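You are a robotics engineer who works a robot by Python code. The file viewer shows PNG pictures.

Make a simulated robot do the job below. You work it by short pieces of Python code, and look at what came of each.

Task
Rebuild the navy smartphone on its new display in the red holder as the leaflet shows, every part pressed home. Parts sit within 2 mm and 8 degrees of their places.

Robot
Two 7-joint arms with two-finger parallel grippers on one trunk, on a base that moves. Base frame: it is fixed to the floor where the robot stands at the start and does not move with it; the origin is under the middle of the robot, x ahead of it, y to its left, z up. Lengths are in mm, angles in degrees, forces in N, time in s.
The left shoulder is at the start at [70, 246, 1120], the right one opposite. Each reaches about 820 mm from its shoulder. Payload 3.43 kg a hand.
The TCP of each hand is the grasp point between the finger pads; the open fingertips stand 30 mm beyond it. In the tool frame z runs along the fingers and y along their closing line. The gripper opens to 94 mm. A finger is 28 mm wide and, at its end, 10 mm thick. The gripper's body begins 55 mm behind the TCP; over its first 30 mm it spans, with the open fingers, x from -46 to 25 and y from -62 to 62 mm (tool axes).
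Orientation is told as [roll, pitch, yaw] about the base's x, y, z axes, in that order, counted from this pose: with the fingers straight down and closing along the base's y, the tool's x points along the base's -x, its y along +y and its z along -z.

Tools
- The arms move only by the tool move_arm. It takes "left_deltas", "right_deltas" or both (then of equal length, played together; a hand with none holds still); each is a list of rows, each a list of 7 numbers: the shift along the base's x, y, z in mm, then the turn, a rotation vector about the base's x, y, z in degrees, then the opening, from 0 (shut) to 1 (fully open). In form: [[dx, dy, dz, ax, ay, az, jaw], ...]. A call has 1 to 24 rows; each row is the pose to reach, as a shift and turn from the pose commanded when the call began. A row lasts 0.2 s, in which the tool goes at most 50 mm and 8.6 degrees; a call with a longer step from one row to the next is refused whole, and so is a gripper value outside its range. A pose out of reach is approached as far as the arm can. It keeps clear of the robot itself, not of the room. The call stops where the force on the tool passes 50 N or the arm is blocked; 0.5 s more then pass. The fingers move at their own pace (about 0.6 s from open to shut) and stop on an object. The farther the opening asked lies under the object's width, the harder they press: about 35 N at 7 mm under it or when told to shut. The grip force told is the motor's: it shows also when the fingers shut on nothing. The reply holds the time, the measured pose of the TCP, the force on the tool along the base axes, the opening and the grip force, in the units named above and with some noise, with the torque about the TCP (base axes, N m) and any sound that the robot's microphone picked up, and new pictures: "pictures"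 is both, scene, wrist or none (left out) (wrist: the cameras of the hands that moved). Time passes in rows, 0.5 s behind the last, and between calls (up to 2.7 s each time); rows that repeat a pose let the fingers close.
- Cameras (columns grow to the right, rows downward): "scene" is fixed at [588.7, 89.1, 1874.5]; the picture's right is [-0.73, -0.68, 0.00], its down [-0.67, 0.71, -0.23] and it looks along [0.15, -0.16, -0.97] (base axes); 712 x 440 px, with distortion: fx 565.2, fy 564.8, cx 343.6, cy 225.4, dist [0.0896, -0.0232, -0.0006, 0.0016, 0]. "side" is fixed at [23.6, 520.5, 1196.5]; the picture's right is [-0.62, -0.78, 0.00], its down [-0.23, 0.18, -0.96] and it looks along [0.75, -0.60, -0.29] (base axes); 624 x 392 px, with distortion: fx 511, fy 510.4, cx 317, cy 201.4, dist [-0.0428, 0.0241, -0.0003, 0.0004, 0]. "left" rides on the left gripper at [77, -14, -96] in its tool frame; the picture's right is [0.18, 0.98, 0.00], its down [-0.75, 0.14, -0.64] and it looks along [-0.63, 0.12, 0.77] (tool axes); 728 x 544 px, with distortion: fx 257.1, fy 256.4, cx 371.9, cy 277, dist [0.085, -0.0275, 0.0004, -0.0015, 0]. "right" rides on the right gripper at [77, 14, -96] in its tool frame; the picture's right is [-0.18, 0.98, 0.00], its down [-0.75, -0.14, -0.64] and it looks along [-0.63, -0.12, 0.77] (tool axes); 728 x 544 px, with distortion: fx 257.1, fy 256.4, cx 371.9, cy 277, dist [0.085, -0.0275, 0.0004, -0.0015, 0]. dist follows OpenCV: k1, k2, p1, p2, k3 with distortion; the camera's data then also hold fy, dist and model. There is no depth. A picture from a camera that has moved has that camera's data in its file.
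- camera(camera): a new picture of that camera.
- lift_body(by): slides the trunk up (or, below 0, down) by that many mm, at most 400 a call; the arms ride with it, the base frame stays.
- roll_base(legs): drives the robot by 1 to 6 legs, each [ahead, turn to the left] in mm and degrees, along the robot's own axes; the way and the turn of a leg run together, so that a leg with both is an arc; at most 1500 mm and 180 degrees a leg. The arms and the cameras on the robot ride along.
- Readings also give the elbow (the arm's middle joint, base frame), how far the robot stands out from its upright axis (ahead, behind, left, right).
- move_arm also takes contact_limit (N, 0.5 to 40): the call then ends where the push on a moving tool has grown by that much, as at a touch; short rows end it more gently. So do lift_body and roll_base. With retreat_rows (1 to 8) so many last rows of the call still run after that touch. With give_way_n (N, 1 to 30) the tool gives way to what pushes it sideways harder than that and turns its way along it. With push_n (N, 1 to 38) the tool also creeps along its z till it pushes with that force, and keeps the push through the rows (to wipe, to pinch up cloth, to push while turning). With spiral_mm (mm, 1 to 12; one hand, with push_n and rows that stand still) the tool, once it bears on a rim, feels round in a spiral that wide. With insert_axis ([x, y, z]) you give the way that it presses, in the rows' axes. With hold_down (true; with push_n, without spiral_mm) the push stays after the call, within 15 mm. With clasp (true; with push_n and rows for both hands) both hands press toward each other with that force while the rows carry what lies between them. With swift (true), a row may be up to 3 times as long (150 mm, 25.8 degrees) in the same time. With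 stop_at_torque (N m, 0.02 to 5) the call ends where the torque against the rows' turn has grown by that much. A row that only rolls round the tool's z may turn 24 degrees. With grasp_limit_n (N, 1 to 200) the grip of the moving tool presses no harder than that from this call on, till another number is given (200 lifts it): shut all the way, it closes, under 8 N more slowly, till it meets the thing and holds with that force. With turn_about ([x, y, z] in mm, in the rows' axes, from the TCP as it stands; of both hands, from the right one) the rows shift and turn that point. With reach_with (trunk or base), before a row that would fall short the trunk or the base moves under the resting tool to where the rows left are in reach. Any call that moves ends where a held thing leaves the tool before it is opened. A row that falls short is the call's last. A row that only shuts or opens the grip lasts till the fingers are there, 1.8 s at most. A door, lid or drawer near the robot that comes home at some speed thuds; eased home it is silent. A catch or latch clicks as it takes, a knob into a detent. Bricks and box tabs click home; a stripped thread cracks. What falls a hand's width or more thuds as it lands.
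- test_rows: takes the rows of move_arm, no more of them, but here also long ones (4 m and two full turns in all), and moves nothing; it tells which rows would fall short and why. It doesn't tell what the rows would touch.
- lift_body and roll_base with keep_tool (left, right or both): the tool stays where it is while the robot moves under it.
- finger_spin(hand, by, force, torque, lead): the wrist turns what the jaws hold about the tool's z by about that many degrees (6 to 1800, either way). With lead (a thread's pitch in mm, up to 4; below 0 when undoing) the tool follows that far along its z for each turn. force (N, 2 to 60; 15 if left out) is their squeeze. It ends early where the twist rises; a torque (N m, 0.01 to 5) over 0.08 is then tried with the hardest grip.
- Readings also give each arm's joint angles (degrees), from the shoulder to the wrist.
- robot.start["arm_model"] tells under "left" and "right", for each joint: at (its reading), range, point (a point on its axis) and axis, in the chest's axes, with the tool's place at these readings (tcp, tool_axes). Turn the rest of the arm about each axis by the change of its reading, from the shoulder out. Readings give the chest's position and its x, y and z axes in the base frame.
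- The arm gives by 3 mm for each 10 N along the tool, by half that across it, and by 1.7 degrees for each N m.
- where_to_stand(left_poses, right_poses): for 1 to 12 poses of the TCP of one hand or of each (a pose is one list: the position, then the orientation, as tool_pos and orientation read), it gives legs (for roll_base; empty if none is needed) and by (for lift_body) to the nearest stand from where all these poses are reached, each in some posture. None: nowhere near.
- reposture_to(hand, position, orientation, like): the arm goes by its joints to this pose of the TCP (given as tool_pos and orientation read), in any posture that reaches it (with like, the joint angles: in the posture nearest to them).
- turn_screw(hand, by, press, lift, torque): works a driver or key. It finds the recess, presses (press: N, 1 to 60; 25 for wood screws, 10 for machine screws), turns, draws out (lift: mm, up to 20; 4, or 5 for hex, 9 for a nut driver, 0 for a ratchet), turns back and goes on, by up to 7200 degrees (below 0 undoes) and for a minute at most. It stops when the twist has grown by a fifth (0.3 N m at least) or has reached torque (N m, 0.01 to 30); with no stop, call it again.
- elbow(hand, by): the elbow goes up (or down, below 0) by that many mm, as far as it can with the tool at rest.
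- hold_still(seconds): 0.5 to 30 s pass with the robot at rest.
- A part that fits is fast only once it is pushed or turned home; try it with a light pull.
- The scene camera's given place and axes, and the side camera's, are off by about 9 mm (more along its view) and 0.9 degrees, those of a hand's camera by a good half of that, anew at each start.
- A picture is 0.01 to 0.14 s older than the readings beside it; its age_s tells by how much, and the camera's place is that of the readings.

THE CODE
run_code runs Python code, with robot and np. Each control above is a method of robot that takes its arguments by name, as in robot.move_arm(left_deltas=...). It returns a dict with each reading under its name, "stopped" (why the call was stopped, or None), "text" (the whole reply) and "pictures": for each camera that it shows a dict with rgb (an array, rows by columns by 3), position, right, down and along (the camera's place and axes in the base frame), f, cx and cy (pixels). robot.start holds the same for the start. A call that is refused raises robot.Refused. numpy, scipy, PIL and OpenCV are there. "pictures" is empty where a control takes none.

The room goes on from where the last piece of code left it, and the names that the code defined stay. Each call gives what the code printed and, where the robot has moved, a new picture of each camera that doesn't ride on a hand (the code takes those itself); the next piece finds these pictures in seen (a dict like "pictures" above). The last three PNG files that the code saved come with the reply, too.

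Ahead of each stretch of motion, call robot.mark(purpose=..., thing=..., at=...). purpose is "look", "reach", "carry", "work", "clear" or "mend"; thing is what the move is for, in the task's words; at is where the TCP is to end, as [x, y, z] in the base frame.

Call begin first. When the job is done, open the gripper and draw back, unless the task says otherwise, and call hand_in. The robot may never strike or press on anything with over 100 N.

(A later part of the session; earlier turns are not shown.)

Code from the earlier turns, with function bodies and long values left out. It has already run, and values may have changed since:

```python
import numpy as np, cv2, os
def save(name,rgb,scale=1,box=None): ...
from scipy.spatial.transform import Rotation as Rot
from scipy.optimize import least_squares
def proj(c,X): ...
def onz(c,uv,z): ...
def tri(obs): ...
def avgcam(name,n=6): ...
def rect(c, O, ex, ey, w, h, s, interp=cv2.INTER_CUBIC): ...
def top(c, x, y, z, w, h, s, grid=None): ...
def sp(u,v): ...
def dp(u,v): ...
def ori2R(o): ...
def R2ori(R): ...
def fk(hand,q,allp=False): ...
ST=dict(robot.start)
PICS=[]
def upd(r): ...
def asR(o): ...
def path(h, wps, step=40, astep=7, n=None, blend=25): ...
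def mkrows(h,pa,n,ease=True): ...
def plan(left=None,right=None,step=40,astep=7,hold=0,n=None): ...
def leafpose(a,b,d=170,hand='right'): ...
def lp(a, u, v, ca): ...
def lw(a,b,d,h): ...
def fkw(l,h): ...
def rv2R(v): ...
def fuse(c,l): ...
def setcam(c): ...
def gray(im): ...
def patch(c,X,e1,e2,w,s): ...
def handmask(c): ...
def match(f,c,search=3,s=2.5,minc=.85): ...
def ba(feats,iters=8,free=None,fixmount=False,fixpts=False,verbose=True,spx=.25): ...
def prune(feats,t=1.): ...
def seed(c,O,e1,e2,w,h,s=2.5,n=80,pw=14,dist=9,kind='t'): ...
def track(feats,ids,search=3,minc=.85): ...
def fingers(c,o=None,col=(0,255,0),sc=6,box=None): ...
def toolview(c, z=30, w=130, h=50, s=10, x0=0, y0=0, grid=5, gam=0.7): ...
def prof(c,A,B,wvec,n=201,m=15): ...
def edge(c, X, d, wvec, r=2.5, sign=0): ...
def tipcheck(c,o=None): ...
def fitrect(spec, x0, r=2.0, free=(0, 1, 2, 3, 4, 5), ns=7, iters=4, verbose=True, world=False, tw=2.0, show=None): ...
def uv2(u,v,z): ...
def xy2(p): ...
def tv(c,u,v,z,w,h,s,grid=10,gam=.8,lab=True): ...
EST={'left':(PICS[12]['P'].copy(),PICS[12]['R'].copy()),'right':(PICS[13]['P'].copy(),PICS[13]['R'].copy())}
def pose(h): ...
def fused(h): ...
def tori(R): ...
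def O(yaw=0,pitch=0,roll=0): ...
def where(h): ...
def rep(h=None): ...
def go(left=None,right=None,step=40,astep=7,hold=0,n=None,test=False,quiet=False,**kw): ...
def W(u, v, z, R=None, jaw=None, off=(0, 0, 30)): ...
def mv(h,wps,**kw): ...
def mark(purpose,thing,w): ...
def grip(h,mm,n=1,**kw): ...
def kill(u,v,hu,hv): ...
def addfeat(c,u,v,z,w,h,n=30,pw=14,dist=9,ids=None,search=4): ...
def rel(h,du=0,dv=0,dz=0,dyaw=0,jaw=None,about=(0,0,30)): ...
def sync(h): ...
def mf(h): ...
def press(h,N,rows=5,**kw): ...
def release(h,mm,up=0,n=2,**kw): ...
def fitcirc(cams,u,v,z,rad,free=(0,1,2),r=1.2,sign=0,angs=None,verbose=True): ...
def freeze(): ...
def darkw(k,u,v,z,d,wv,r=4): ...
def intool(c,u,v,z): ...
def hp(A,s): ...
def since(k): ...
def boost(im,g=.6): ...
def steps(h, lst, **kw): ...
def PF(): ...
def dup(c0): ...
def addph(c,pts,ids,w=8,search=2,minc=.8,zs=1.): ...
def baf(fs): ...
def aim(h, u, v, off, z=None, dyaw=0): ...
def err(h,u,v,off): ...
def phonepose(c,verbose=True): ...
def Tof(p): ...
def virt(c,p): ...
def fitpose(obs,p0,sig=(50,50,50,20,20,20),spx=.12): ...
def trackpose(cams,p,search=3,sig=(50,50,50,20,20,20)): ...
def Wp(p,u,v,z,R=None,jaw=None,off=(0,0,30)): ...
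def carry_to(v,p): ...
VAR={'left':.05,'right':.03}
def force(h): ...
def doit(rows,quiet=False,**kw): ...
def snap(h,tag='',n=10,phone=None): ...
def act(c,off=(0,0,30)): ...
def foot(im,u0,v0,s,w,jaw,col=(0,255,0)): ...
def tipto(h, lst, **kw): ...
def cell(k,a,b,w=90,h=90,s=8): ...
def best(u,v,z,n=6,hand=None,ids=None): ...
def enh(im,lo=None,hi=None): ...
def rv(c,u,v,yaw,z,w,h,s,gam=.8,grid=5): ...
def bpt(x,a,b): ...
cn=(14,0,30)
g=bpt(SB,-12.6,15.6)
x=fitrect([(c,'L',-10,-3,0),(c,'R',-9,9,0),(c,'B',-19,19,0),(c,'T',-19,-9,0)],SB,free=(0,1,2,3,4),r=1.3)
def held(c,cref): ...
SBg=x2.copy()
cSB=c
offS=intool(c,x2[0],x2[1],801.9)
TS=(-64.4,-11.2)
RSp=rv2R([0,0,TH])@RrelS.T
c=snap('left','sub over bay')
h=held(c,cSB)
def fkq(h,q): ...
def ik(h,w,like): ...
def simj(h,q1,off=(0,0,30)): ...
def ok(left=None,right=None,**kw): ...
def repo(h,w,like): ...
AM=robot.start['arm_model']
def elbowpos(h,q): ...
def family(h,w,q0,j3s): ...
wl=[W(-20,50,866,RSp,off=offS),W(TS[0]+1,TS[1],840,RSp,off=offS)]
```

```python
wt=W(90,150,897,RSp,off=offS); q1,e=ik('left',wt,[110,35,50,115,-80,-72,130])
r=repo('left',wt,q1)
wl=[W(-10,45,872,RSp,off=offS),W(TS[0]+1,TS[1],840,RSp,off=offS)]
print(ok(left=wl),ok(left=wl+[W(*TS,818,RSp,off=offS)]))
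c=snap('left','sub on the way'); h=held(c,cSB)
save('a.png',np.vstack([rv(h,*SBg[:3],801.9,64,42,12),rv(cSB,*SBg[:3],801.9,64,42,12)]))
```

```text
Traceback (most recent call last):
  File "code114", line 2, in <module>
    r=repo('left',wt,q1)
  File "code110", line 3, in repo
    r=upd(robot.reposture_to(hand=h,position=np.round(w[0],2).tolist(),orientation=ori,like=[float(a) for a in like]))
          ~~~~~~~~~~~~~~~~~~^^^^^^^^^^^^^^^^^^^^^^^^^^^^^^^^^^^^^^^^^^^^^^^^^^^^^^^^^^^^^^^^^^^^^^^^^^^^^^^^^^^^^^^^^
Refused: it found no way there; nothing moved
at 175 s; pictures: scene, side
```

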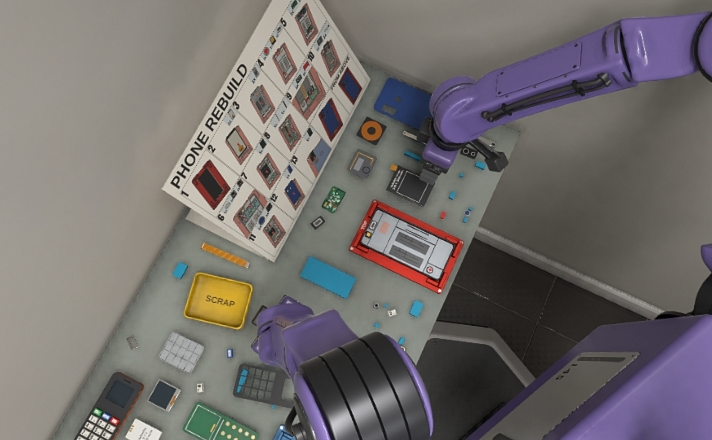

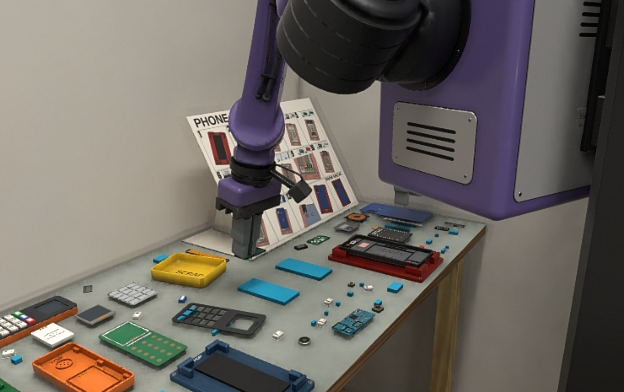

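```python
end=[W(-10,45,872,RSp,off=offS),W(TS[0]+1,TS[1],840,RSp,off=offS)]
R6=O(-6,-12)
for name,pre in dict(
    a=[W(130,250,870,R6,off=offS),W(60,200,872,RSp,off=offS)],
    b=[W(100,260,870,R6,off=offS),W(30,200,872,RSp,off=offS)],
    c=[W(90,230,880,R6,off=offS),W(20,170,880,RSp,off=offS)],
    d=[W(110,225,850,R6,off=offS),W(20,170,850,RSp,off=offS)],
    e=[W(120,230,870,O(-6,-12,-10),off=offS),W(60,170,872,O(0,-12,-10),off=offS)],
    f=[W(120,230,870,O(-6,0,0),off=offS),W(60,170,872,O(0,0,0),off=offS)],
    g=[W(170,225,870,R6,off=offS),W(120,150,872,RSp,off=offS)],
    ).items():
    for st in (30,48):
        try: print(name,st,ok(left=pre+end,step=st))
        except Exception as e: print(name,st,e)
```

```text
a 30 True
a 48 True
b 30 True
b 48 True
c 30 True
c 48 True
d 30 True
d 48 True
e 30 True
e 48 True
TEST: left hand would fall short: row 2, 3, 4, 5, 6, 7, 8, 9, 10, 11, 12, 13, 14 (row 2: the arm would meet the robot's body; short by 4.0 mm and 3.0 degrees; another posture of the arm reaches the last pose; with reach_with the robot looks for a place from which the rows are in reach)
f 30 False
TEST: left hand would fall short: row 2, 3, 4, 5, 6, 7, 8, 9, 10 (row 2: the arm would meet the robot's body; short by 4.0 mm and 3.0 degrees; another posture of the arm reaches the last pose; with reach_with the robot looks for a place from which the rows are in reach)
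f 48 False
TEST: left hand would fall short: row 2, 3, 4, 5, 6, 7, 8, 9, 10, 11, 12, 13, 14 (row 2: the arm would meet the robot's body; short by 7.0 mm and 0.0 degrees; another posture of the arm reaches the last pose; with reach_with the robot looks for a place from which the rows are in reach)
g 30 False
TEST: left hand would fall short: row 2, 3, 4, 5, 6, 7, 8, 9, 10 (row 2: the arm would meet the robot's body; short by 20.0 mm and 2.0 degrees; another posture of the arm reaches the last pose; with reach_with the robot looks for a place from which the rows are in reach)
g 48 False
at 175 s; pictures: scene, side
```

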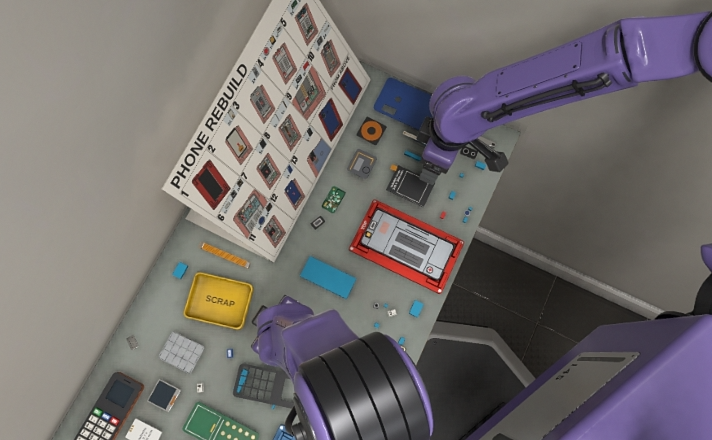

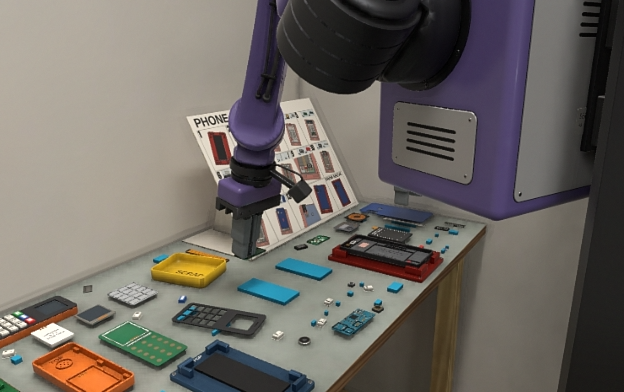

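```python
wl=[W(90,230,872,R6,off=offS),W(20,170,872,RSp,off=offS),W(-25,55,866,RSp,off=offS),W(TS[0]+1,TS[1],840,RSp,off=offS)]
if ok(left=wl,step=36) and ok(left=wl+[W(*TS,817,RSp,off=offS)],step=36):
    mark('carry','sub-board',wl[-1])
    r=go(left=wl,step=36)
    c=snap('left','sub over bay'); h=held(c,cSB)
    print('board',act(c,offS), tori(c['R']))
    save('a.png',np.vstack([rv(h,*SBg[:3],801.9,64,42,12),rv(cSB,*SBg[:3],801.9,64,42,12)]))
    save('b.png',tv(c,-60,0,821,100,70,12,grid=5))
```

```text
left tip [-62.13   3.65 844.72] ori [  0.23 -11.91  -0.55] | read tip [-62.09   3.77 845.14] F [ 0.1 -0.   0.3] T [ 0.    0.   -0.01] open 7.8 grip 25.9 q [109, -19, 52, 97, -66, -64, 153] elb [25, 213, 1285]
  t 178.1 stopped: None chest z 1217.5 ["left joints allow a turn about the tool's z of: [330.0, -20.0]"]
pic 116 left sub over bay table feat 7 med 0.27 d [0.23 0.56 0.05] [-0.01  0.01 -0.03] vs est [0.29 0.84 0.26]
   tip [-61.84   4.65 844.98] ori [  0.47 -11.89  -0.21]
   cmd tip [-61.85   4.49 844.96] ori [  0.3  -11.91  -0.45] g 0.95
board [-62.88 -10.24 841.01] [  0.47 -11.89  -0.21]
at 178 s; pictures: scene, side, a.png, b.png
```

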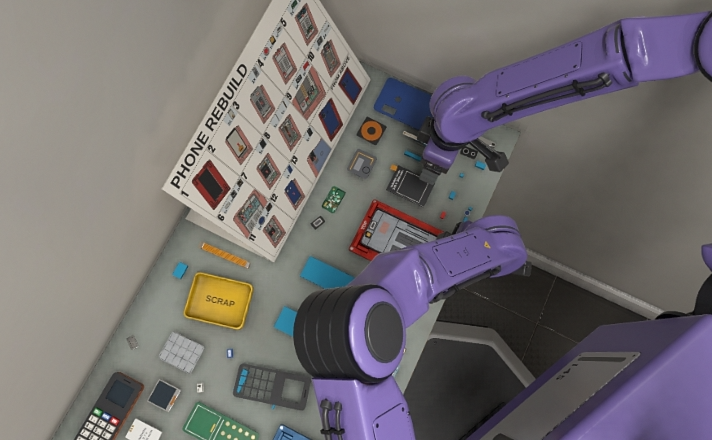

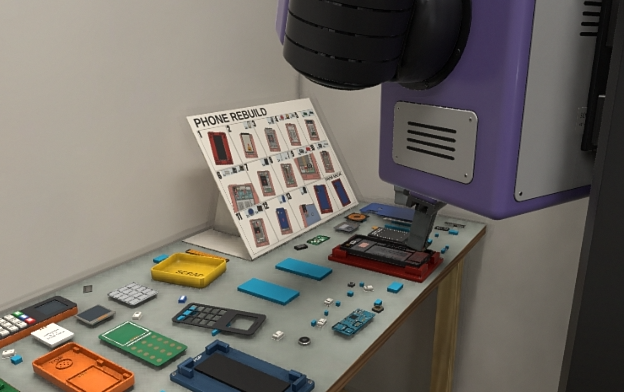

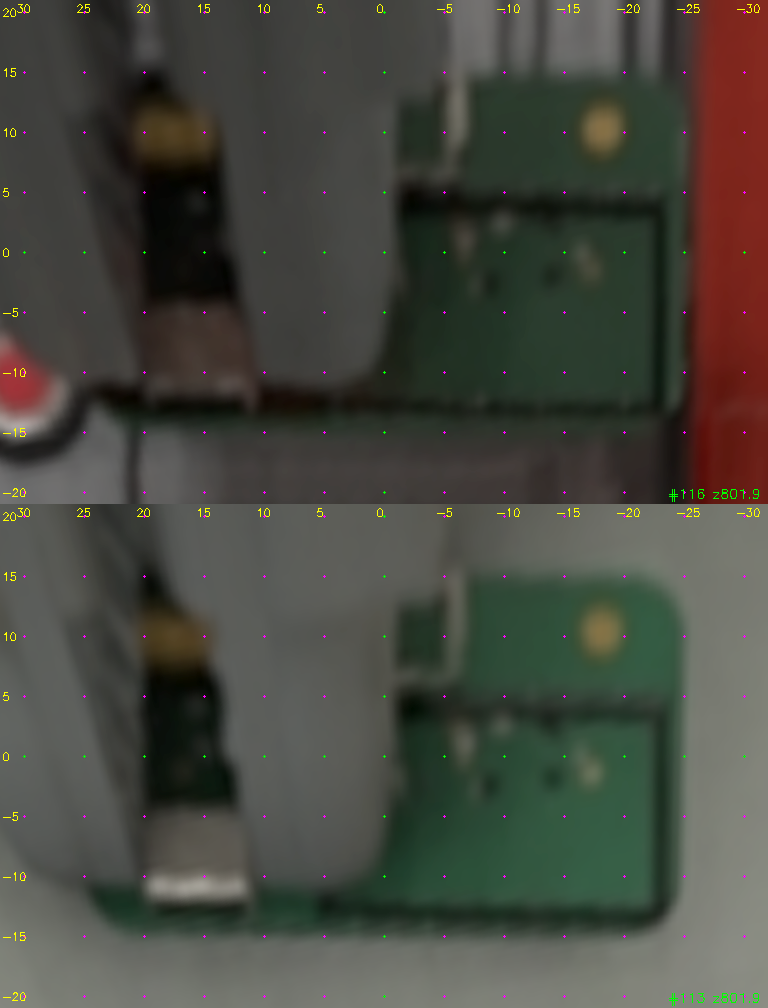

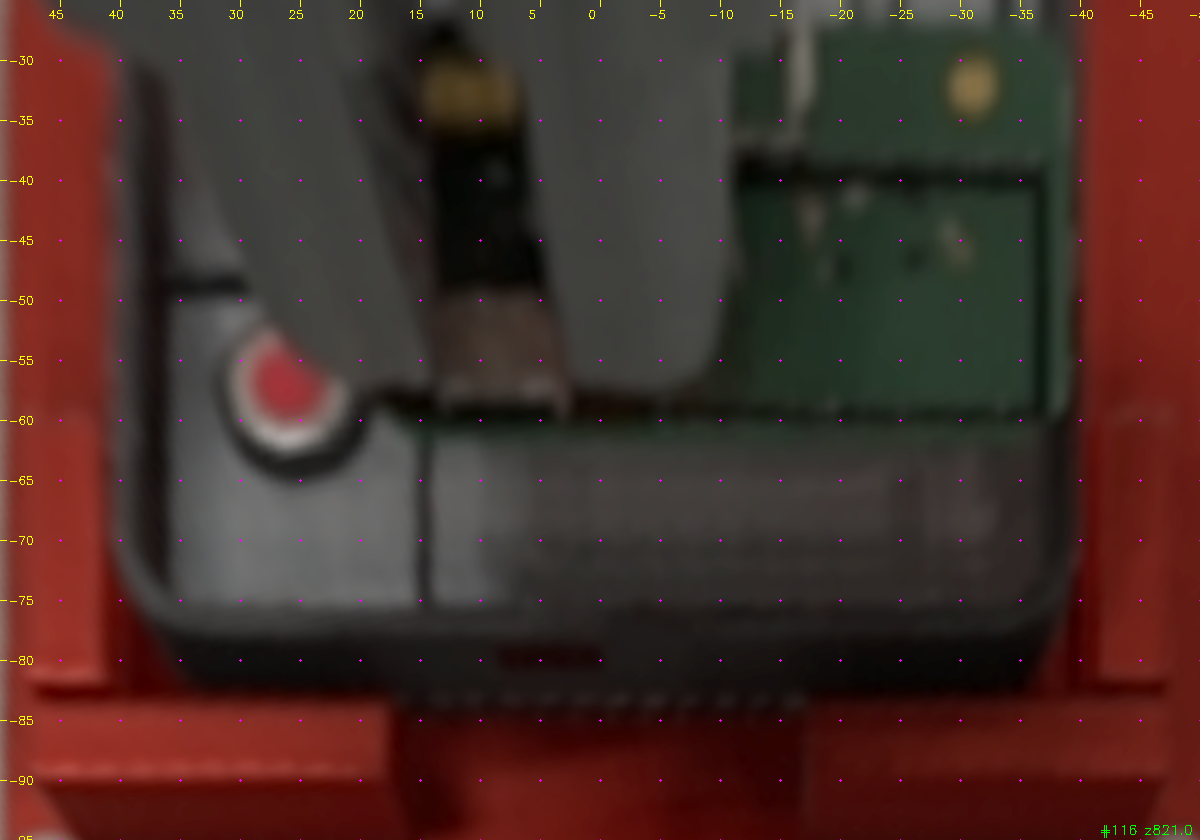

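```python
d=dup(c); print(act(d,offS))
def prof(c,u,v,z,du,dv,L=6,wd=4,n=61):
    # brightness profile along (du,dv), averaged over wd mm across
    c=PICS[c] if isinstance(c,(int,np.integer)) else c
    t=np.linspace(-L/2,L/2,n); s=np.linspace(-wd/2,wd/2,9); out=[]
    g=c['rgb'].astype(np.float32)
    for a in s:
        X=np.array([uv2(u+du*k-dv*a,v+dv*k+du*a,z) for k in t]); px=proj(c,X).astype(np.float32)
        out.append(cv2.remap(g,px[None,:,0],px[None,:,1],cv2.INTER_CUBIC)[0])
    return t,np.mean(out,0)
def line(c,u,v,z,du,dv,sign=-1,L=4,wd=4):
    t,p=prof(c,u,v,z,du,dv,L,wd); p=p.mean(1)*sign; p=p-np.linspace(p[:5].mean(),p[-5:].mean(),len(p)); p=np.clip(p-.4*p.max(),0,None); o=(p*t).sum()/p.sum(); return round(u+du*o,2),round(v+dv*o,2)
for k in (c,d): print(line(k,-68,14.8,820,0,1),line(k,-48.5,33,820,1,0))
w=W(TS[0]+.2,TS[1]-.2,829,RSp,off=offS)
r=mv('left',[w],step=8)
c=snap('left','sub at rim',phone=True); print('board',act(c,offS), tori(c['R']))
save('b.png',tv(c,-62,0,826.6,100,60,12,grid=5,gam=.6))
```

```text
dup 117 of 116 feat 0 d [0. 0. 0.] [0. 0. 0.]
[-62.88 -10.24 841.01]
(np.float64(-68.0), np.float64(14.84)) (np.float64(-48.13), np.float64(33.0))
(np.float64(-68.0), np.float64(14.84)) (np.float64(-48.13), np.float64(33.0))
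left tip [-63.     3.45 832.82] ori [  0.17 -11.94  -0.6 ] | read tip [-62.57   3.02 832.08] F [-1.1 -0.4 -0.2] T [0.   0.   0.03] open 7.8 grip 26.4 q [102, -16, 54, 96, -72, -69, 156] elb [39, 222, 1254]
  t 179.4 stopped: None chest z 1215.3 ["left joints allow a turn about the tool's z of: [330.0, -20.0]"]
pic 118 left sub at rim table feat 7 med 0.15 d [ 0.16 -0.12  0.36] [0.03 0.01 0.  ] vs est [ 0.06 -0.4  -0.4 ]
   tip [-62.86   2.97 832.44] ori [  0.03 -12.09  -0.58]
   cmd tip [-62.95   3.23 832.63] ori [  0.13 -11.99  -0.59] g 0.49
board [-64.01 -11.94 828.58] [  0.03 -12.09  -0.58]
at 179 s; pictures: scene, side, b.png
```

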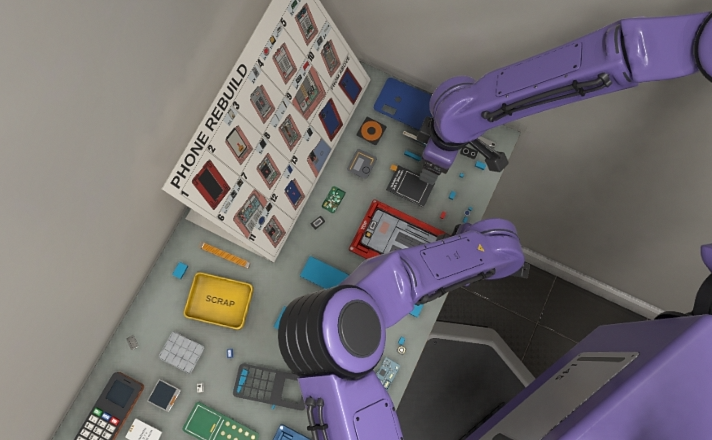

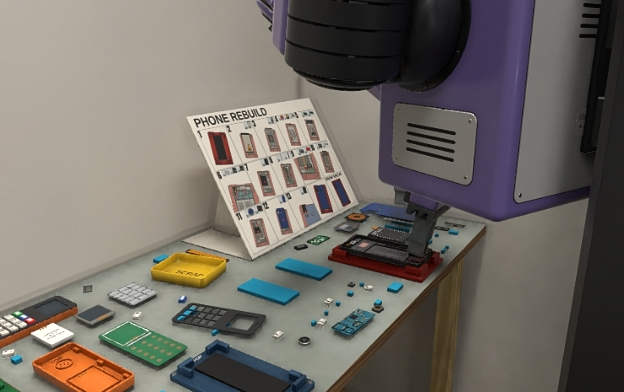

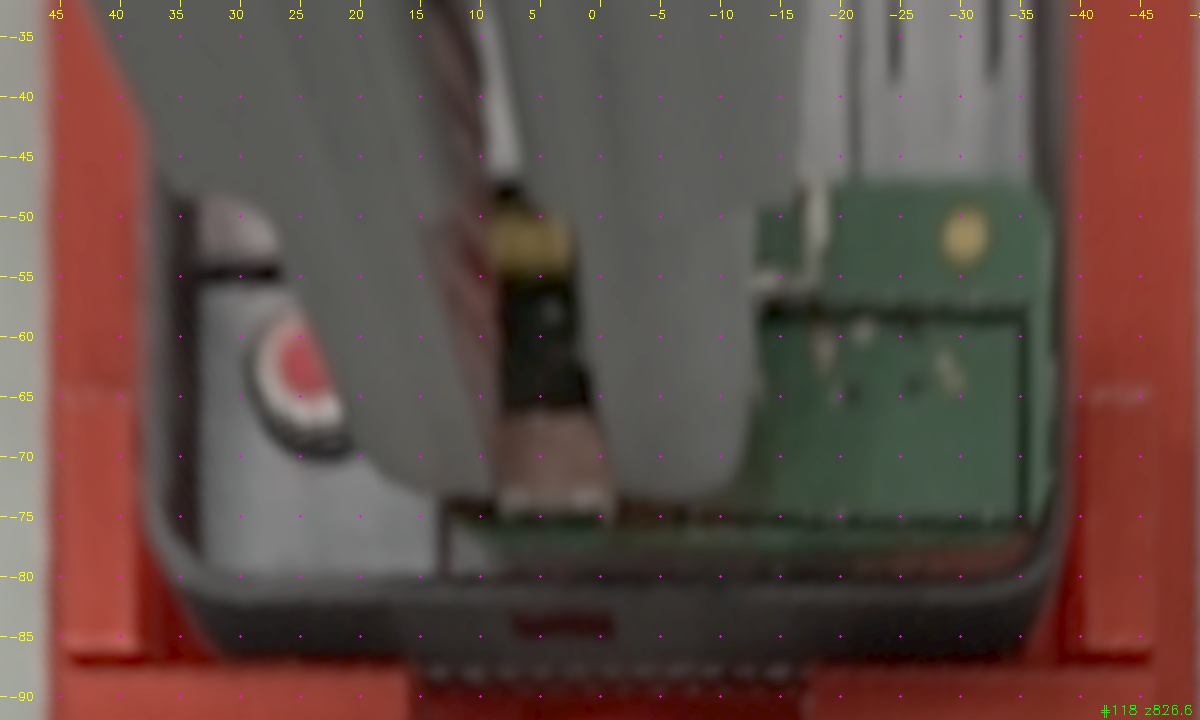

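```python
T=(-64.35,-11.6)
r=mv('left',[W(*T,825,RSp,off=offS),W(*T,818.3,RSp,off=offS)],n=7,contact_limit=4)
c=snap('left','sub down'); print('board',act(c,offS),'corner',act(c,cn), tori(c['R']))
save('b.png',tv(c,-62,0,820,100,60,12,grid=5,gam=.6))
h=held(c,cSB)
save('a.png',np.vstack([rv(h,*SBg[:3],801.9,64,42,12),rv(cSB,*SBg[:3],801.9,64,42,12)]))
```

```text
left tip [-63.15   3.19 823.18] ori [  0.04 -12.06  -0.64] | read tip [-63.13   3.16 823.18] F [-0.4 -0.7  0.7] T [-0.    0.02  0.02] open 7.8 grip 25.9 q [101, -17, 53, 95, -72, -68, 156] elb [38, 219, 1250]
  t 181.6 stopped: stopped in row 7 (left hand): the force on the tool changed by as much as was asked; the commanded pose now lies on the row's line, as far along as the tool got chest z 1215.3 ["left joints allow a turn about the tool's z of: [330.0, -20.0]", "stopped in row 7 (left hand): the force on the tool changed by as much as was asked; the commanded pose now lies on the row's line, as far along as the tool got"]
pic 119 left sub down table feat 5 med 0.12 d [-0.01  0.03  0.26] [ 0.02 -0.    0.01] vs est [-0.2   0.04  0.19]
   tip [-63.32   3.2  823.38] ori [ -0.01 -12.13  -0.65]
   cmd tip [-63.32   3.21 823.36] ori [  0.02 -12.08  -0.64] g 0.90
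board [-64.48 -11.72 819.53] corner [-77.     3.35 820.44] [ -0.01 -12.13  -0.65]
at 182 s; pictures: scene, side, b.png, a.png
```

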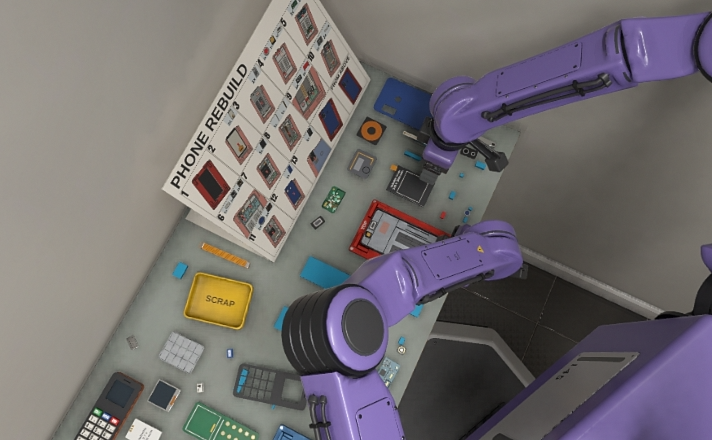

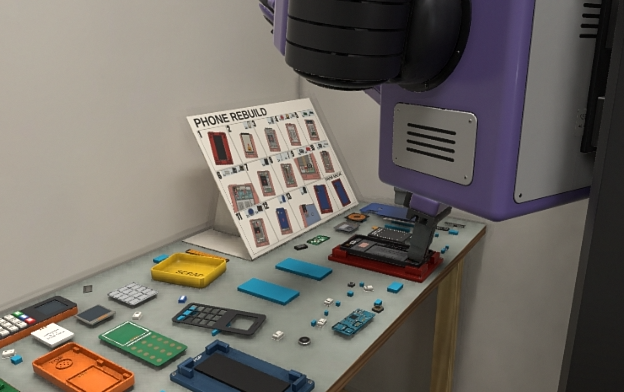

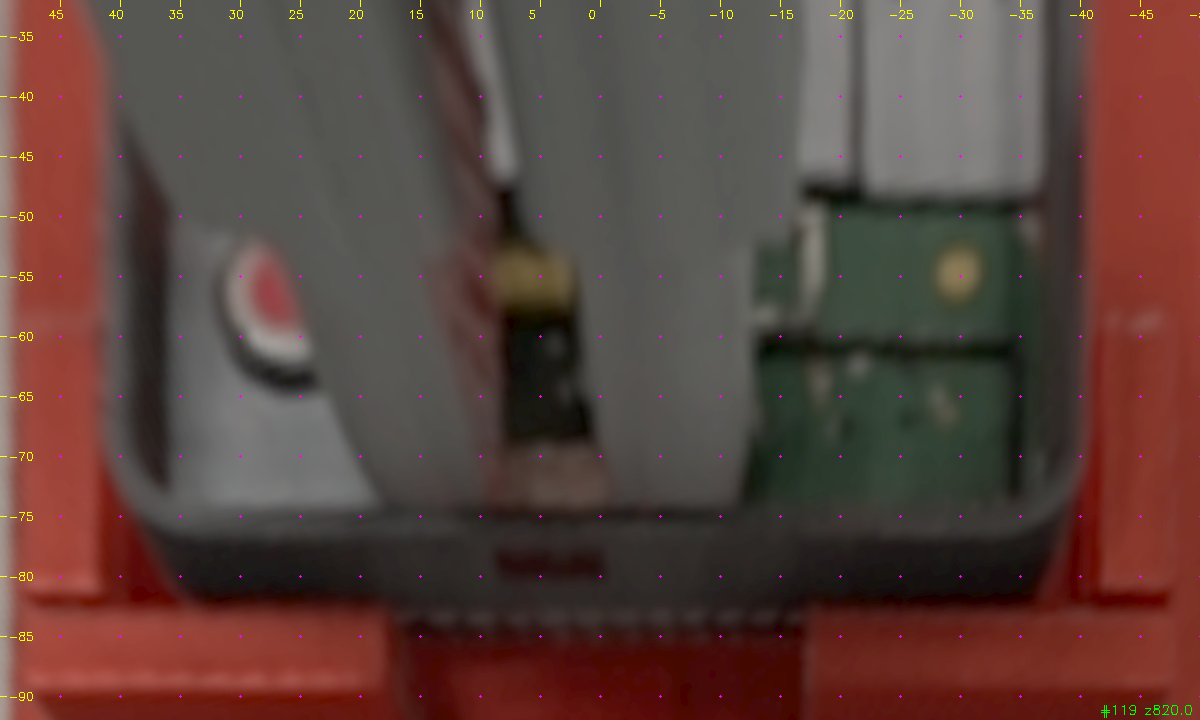

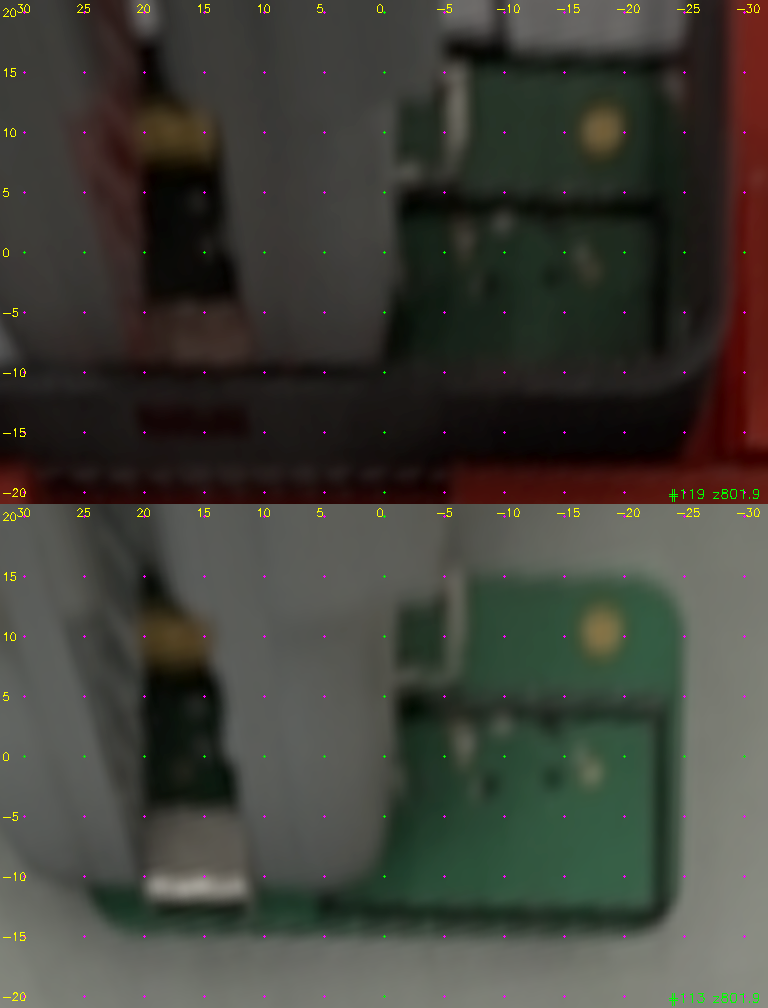

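```python
mark('work','sub-board',W(*T,815,RSp,off=offS))
r=steps('left',[(0,0,-1.5,0),(.1,0,-3,0),(.2,0,-4.5,0),(.3,0,-5.7,0),(.3,0,-5.7,0),(.3,0,-5.7,0)]); print(mf('left'))
c=snap('left','sub pressed'); print('board',act(c,offS),'corner',act(c,cn), tori(c['R']))
save('b.png',tv(c,-62,0,820,100,60,12,grid=5,gam=.6))
```

```text
left tip [-63.04   3.17 817.71] ori [  0.02 -12.08  -0.64] | read tip [-63.58   3.27 823.51] F [ 1.7  2.3 14.2] T [0.04 0.06 0.01] open 7.8 grip 25.1 q [100, -16, 54, 95, -73, -70, 156] elb [43, 219, 1246]
  t 182.9 stopped: None chest z 1215.5 ["left joints allow a turn about the tool's z of: [330.0, -10.0]"]
[ 1.58  1.62 13.8 ]
pic 120 left sub pressed table feat 5 med 0.17 d [ 0.09 -0.19 -0.3 ] [ 0.01  0.02 -0.02] vs est [-0.27 -0.28  5.2 ]
   tip [-63.33   3.04 822.9 ] ori [  0.31 -12.02  -0.64]
   cmd tip [-63.03   3.07 817.69] ori [  0.02 -12.08  -0.64] g 0.14
board [-64.48 -11.85 818.97] corner [-77.02   3.19 819.99] [  0.31 -12.02  -0.64]
at 183 s; pictures: scene, side, b.png
```

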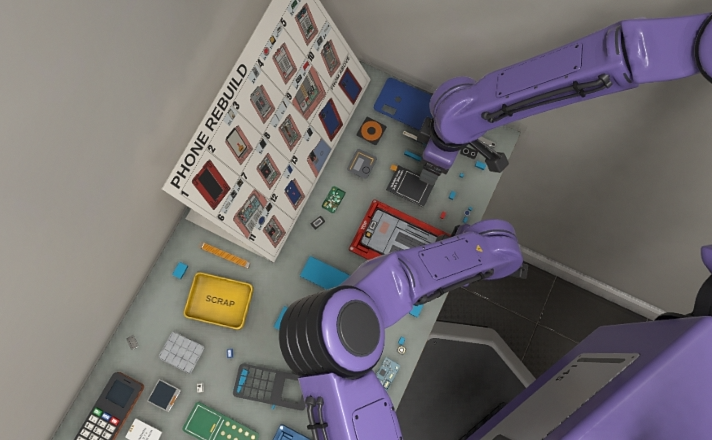

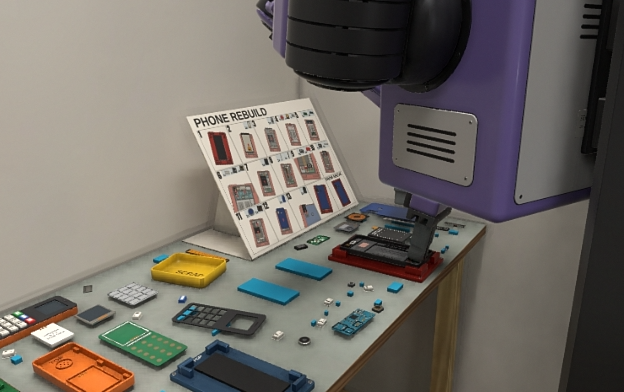

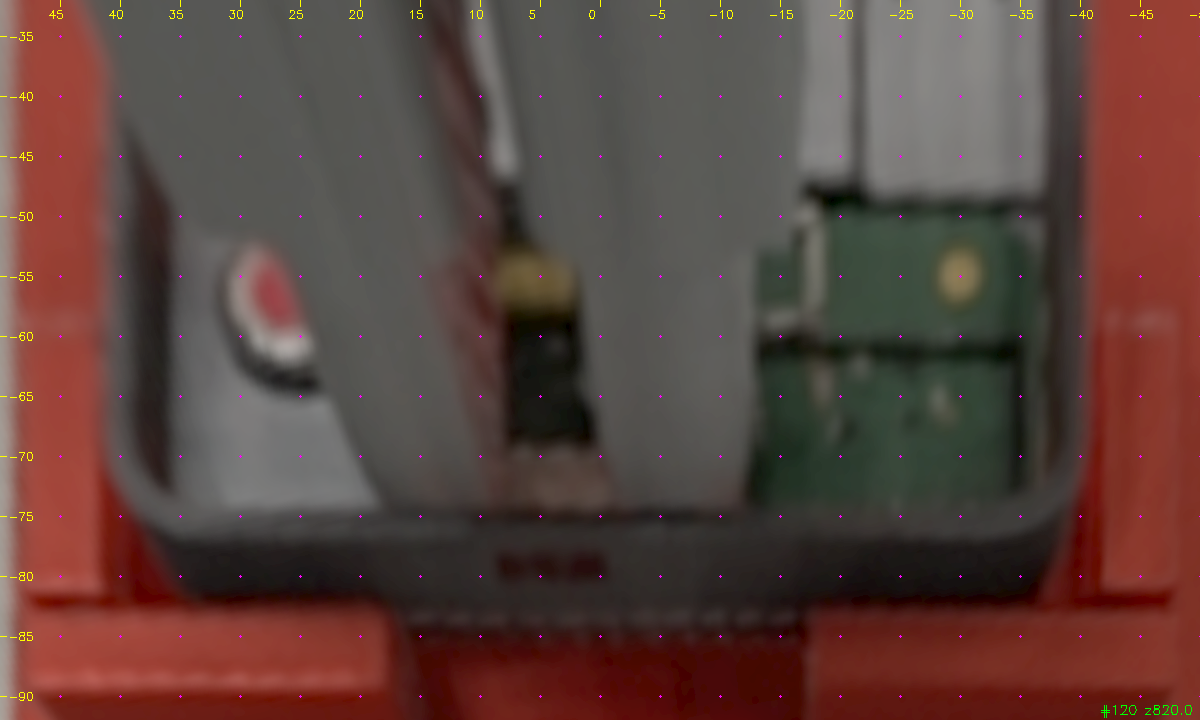

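```python
a=(-63.25,3.15); b=(-51.5,-10.5)
mark('work','sub-board',W(*b,816,pose('left')[1]))
r=tipto('left',[(*a,821,0),(*a,823.3,0),(*a,823.5,12),(*a,823.5,12),(*a,823.5,12),(a[0]+.3,a[1],827,12),(a[0]+1,a[1],829.5,12),(a[0]+6,a[1]-7,829.5,0),(*b,829,0),(*b,826,0),(*b,823,0),(b[0]+.1,b[1],820.5,0),(b[0]+.3,b[1],818,0),(b[0]+.5,b[1],816,0),(b[0]+.5,b[1],816,0),(b[0]+.5,b[1],816,0)]); print(mf('left'))
c=snap('left','sub pressed 2'); print('corner',act(c,cn), tori(c['R']))
save('b.png',tv(c,-62,0,820,100,60,12,grid=5,gam=.6))
```

```text
left tip [-51.06 -10.47 815.98] ori [  0.02 -12.08  -0.64] | read tip [-52.64  -9.59 822.75] F [-0.2  2.7 18.3] T [0.1  0.12 0.  ] open 0.2 grip 0.9 q [98, -17, 54, 91, -72, -70, 152] elb [42, 222, 1238]
  t 186.4 stopped: None chest z 1216.6 ["left joints allow a turn about the tool's z of: [330.0, -20.0]"]
[ 0.05  2.4  18.21]
pic 121 left sub pressed 2 table feat 7 med 0.14 d [ 1.16 -0.43  0.04] [-0.    0.02 -0.02] vs est [-0.27  0.21  6.84]
   tip [-51.38 -10.18 822.81] ori [  0.19 -11.97  -0.66]
   cmd tip [-50.98 -10.5  815.97] ori [  0.02 -12.08  -0.64] g 0.13
corner [-65.08 -10.02 819.91] [  0.19 -11.97  -0.66]
at 186 s; pictures: scene, side, b.png
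```

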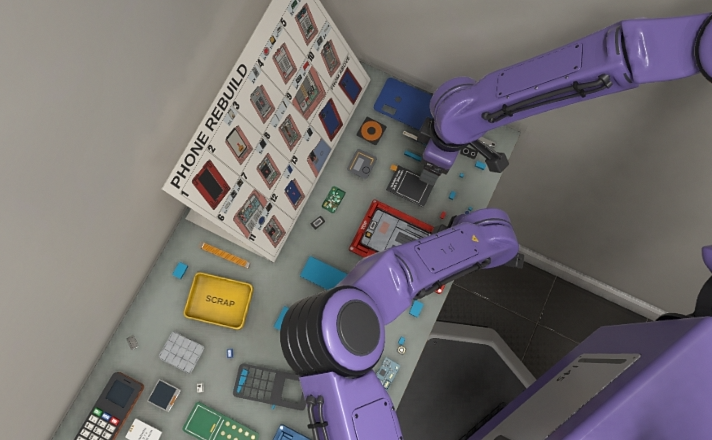

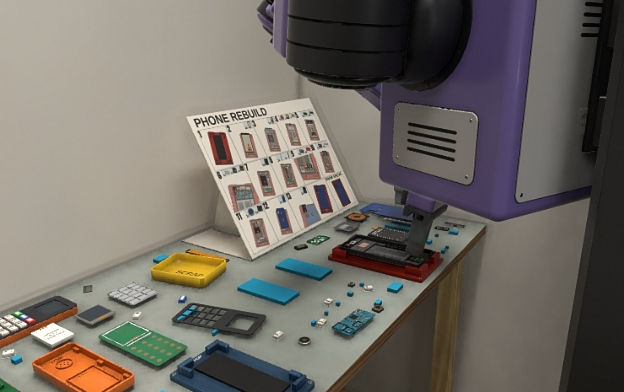

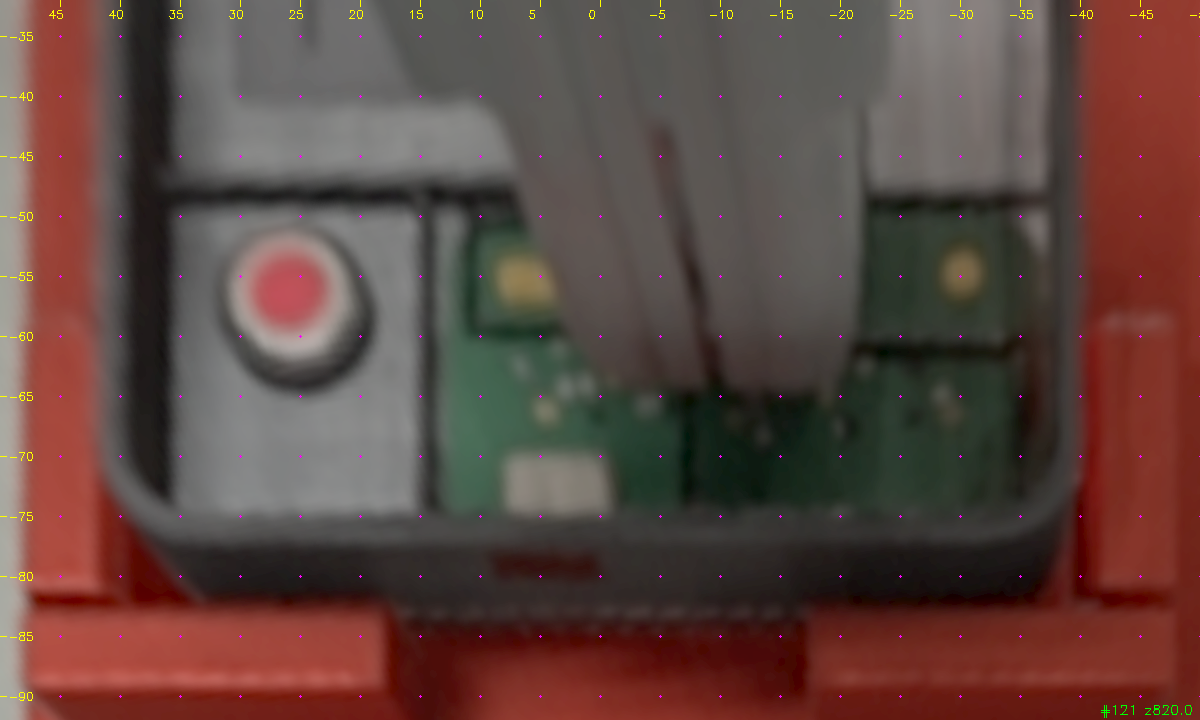

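```python
mark('clear','sub-board',W(-51,-10.5,840,pose('left')[1]))
r=tipto('left',[(-51.3,-10.5,821,0),(-51.3,-10.5,827,0),(-51.3,-10.5,840,10)])
c=snap('left','after sub')
save('c.png',tv(c,-62,0,820,100,60,12,grid=5,gam=.6))
print(best(-70,240,808,14))
ks=[b[1] for b in best(-70,240,808,14)]
save('a.png',tv(PICS[ks[0]],-70,240,808,100,60,12,grid=5))
save('b.png',tv(PICS[14],-60,215,808,160,100,7,grid=10))
```

```text
left tip [-51.39 -10.38 839.94] ori [  0.05 -12.06  -0.65] | read tip [-52.35  -9.04 839.3 ] F [ 0.9 -0.3 -0.3] T [ 0.01 -0.01  0.01] open 9.8 grip 0.0 q [100, -15, 56, 93, -70, -72, 152] elb [44, 223, 1251]
  t 187.6 stopped: None chest z 1216.8 ["left joints allow a turn about the tool's z of: [330.0, -20.0]"]
pic 122 left after sub table feat 7 med 0.17 d [ 1.19 -0.24  0.08] [-0.01  0.    0.02] vs est [ 0.27  0.64 -0.33]
   tip [-51.18  -9.64 839.6 ] ori [  0.24 -11.94  -0.68]
   cmd tip [-51.29 -10.07 839.8 ] ori [  0.11 -12.03  -0.66] g 0.44
[(139, 48, 'left', [403, 162], 'around front camera'), (139, 49, 'left', [403, 162], 'front camera gripped'), (165, 32, 'left', [398, 148], 'above front camera'), (300, 119, 'left', [716, 273], 'sub down'), (301, 120, 'left', [715, 272], 'sub pressed'), (304, 118, 'left', [707, 263], 'sub at rim'), (306, 66, 'left', [699, 252], 'above phone'), (310, 116, 'left', [689, 248], 'sub over bay'), (310, 117, 'left', [689, 248], 'sub over bay'), (352, 30, 'left', [675, 145], 'frame placed'), (388, 0, 'left', [278, 87], 'start')]
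at 188 s; pictures: scene, side, c.png, a.png, b.png
```

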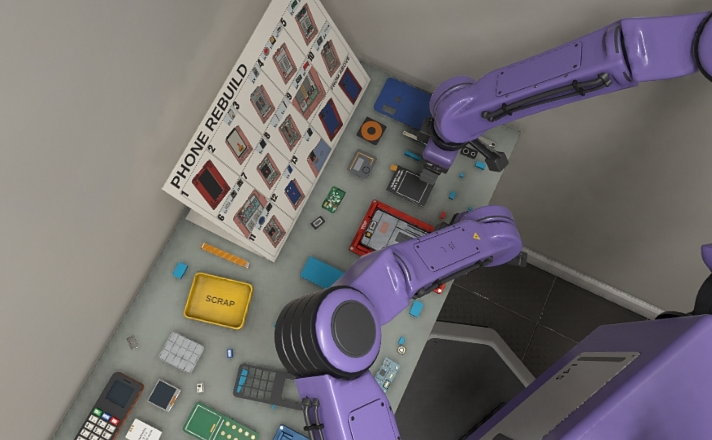

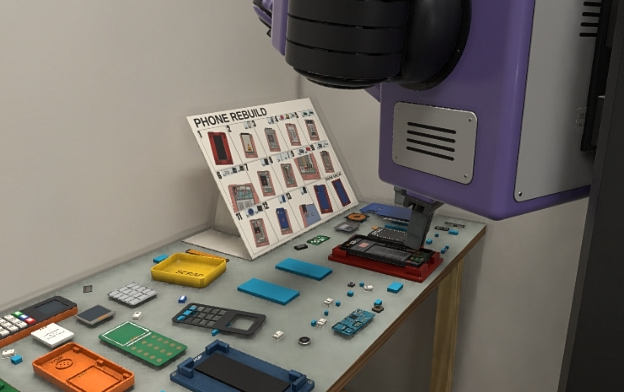

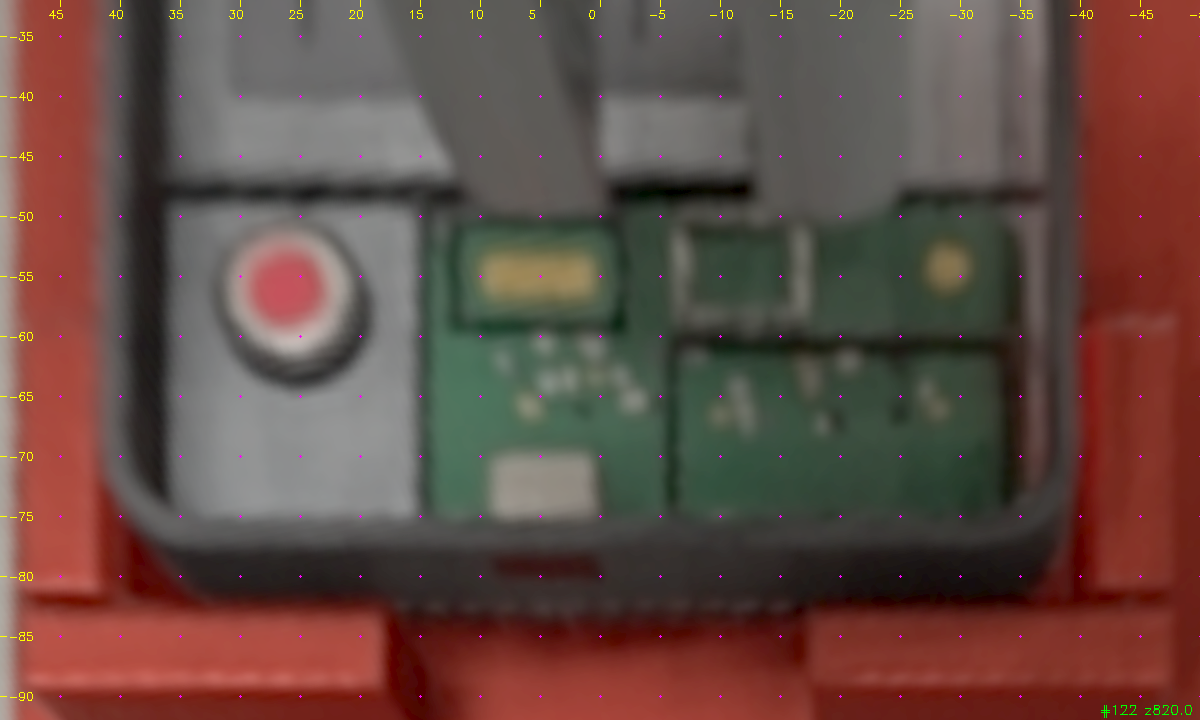

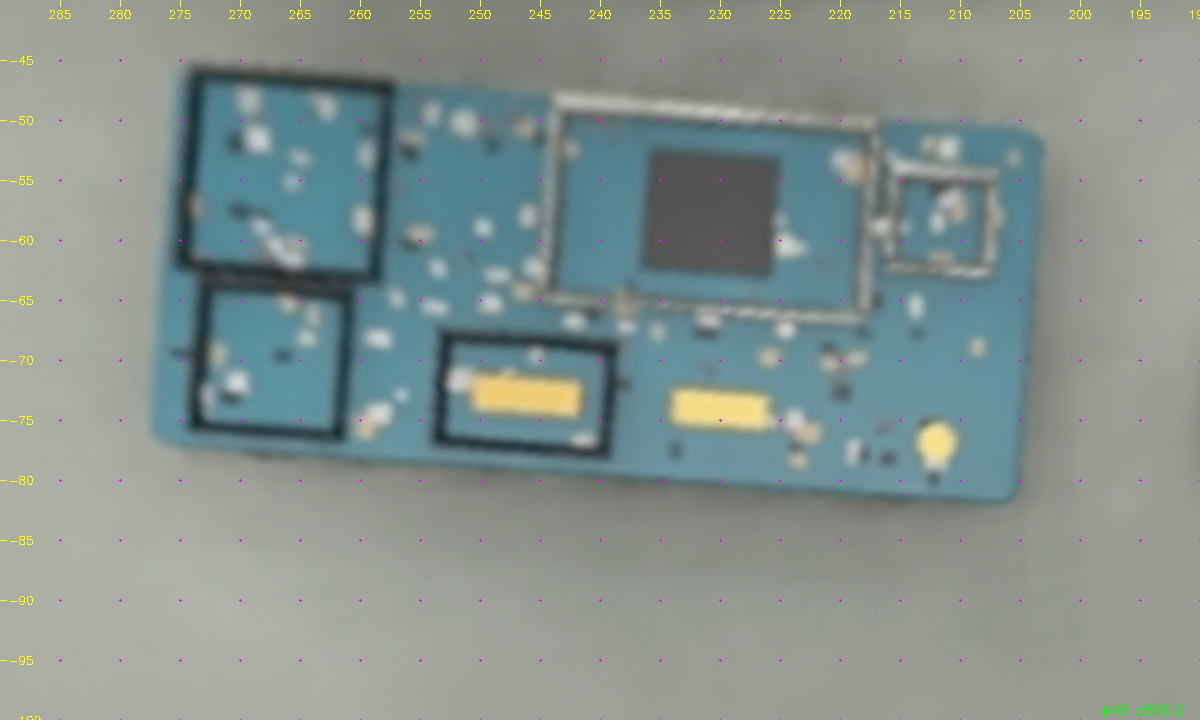

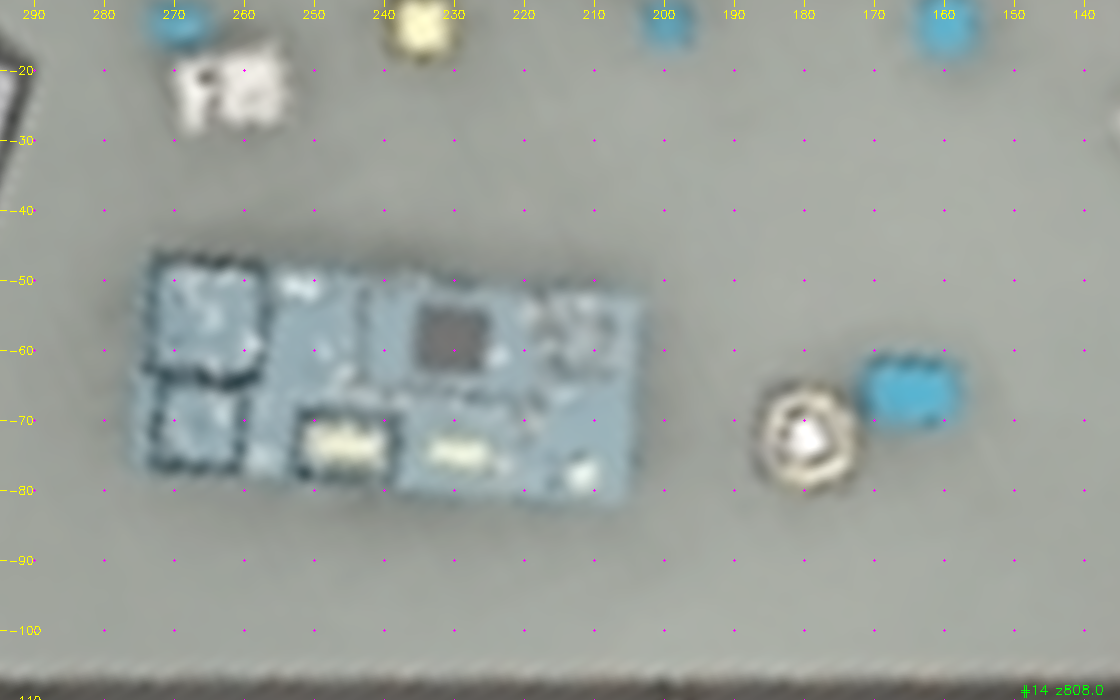

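```python
x=fitrect([(k,s,lo,hi,0) for k in (48,32) for s,lo,hi in (('L',-13,-3),('R',-12,12),('B',-32,32),('T',-33,-24),('T',6,15))]+[(14,s,lo,hi,0) for s,lo,hi in (('R',-12,12),('B',-32,10))],[-64,240,-3.9,15.5,36.2,808],r=1.3)
MB=x.copy()
save('a.png',np.vstack([rv(k,*x[:3],x[5],84,40,13) for k in (48,32)]))
RM=O(-90+x[2]); g=bpt(x,0,-9)
wl=[W(-55,60,862,O(-25,-8),30),W(-62,190,858,O(-80,0),42),W(*g,828,RM,42)]
print(ok(left=wl),ok(left=wl+[W(*g,805,RM,42)]))
print(ok(left=[W(-55,60,862,O(-25,-8),30),W(-62,190,858,O(-80,0),42),W(*g,805,RM,42),W(-40,200,850,RM),W(40,40,855,O(-90)),W(50,-9,820,O(-90))],step=48,astep=8.4))
```

```text
Traceback (most recent call last):
  File "code122", line 1, in <module>
    x=fitrect([(k,s,lo,hi,0) for k in (48,32) for s,lo,hi in (('L',-13,-3),('R',-12,12),('B',-32,32),('T',-33,-24),('T',6,15))]+[(14,s,lo,hi,0) for s,lo,hi in (('R',-12,12),('B',-32,10))],[-64,240,-3.9,15.5,36.2,808],r=1.3)
  File "code20", line 18, in fitrect
    o,g=edge(c,X,n,tt*tw,rr,sg)
        ~~~~^^^^^^^^^^^^^^^^^^^
  File "code18", line 19, in edge
    d=np.array(d,float); t,I=prof(c,X-r*d,X+r*d,np.array(wvec,float),n=int(r*40)+1)
                             ~~~~^^^^^^^^^^^^^^^^^^^^^^^^^^^^^^^^^^^^^^^^^^^^^^^^^^
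TypeError: prof() missing 2 required positional arguments: 'du' and 'dv'
at 188 s; pictures: none, as the robot has not moved
```

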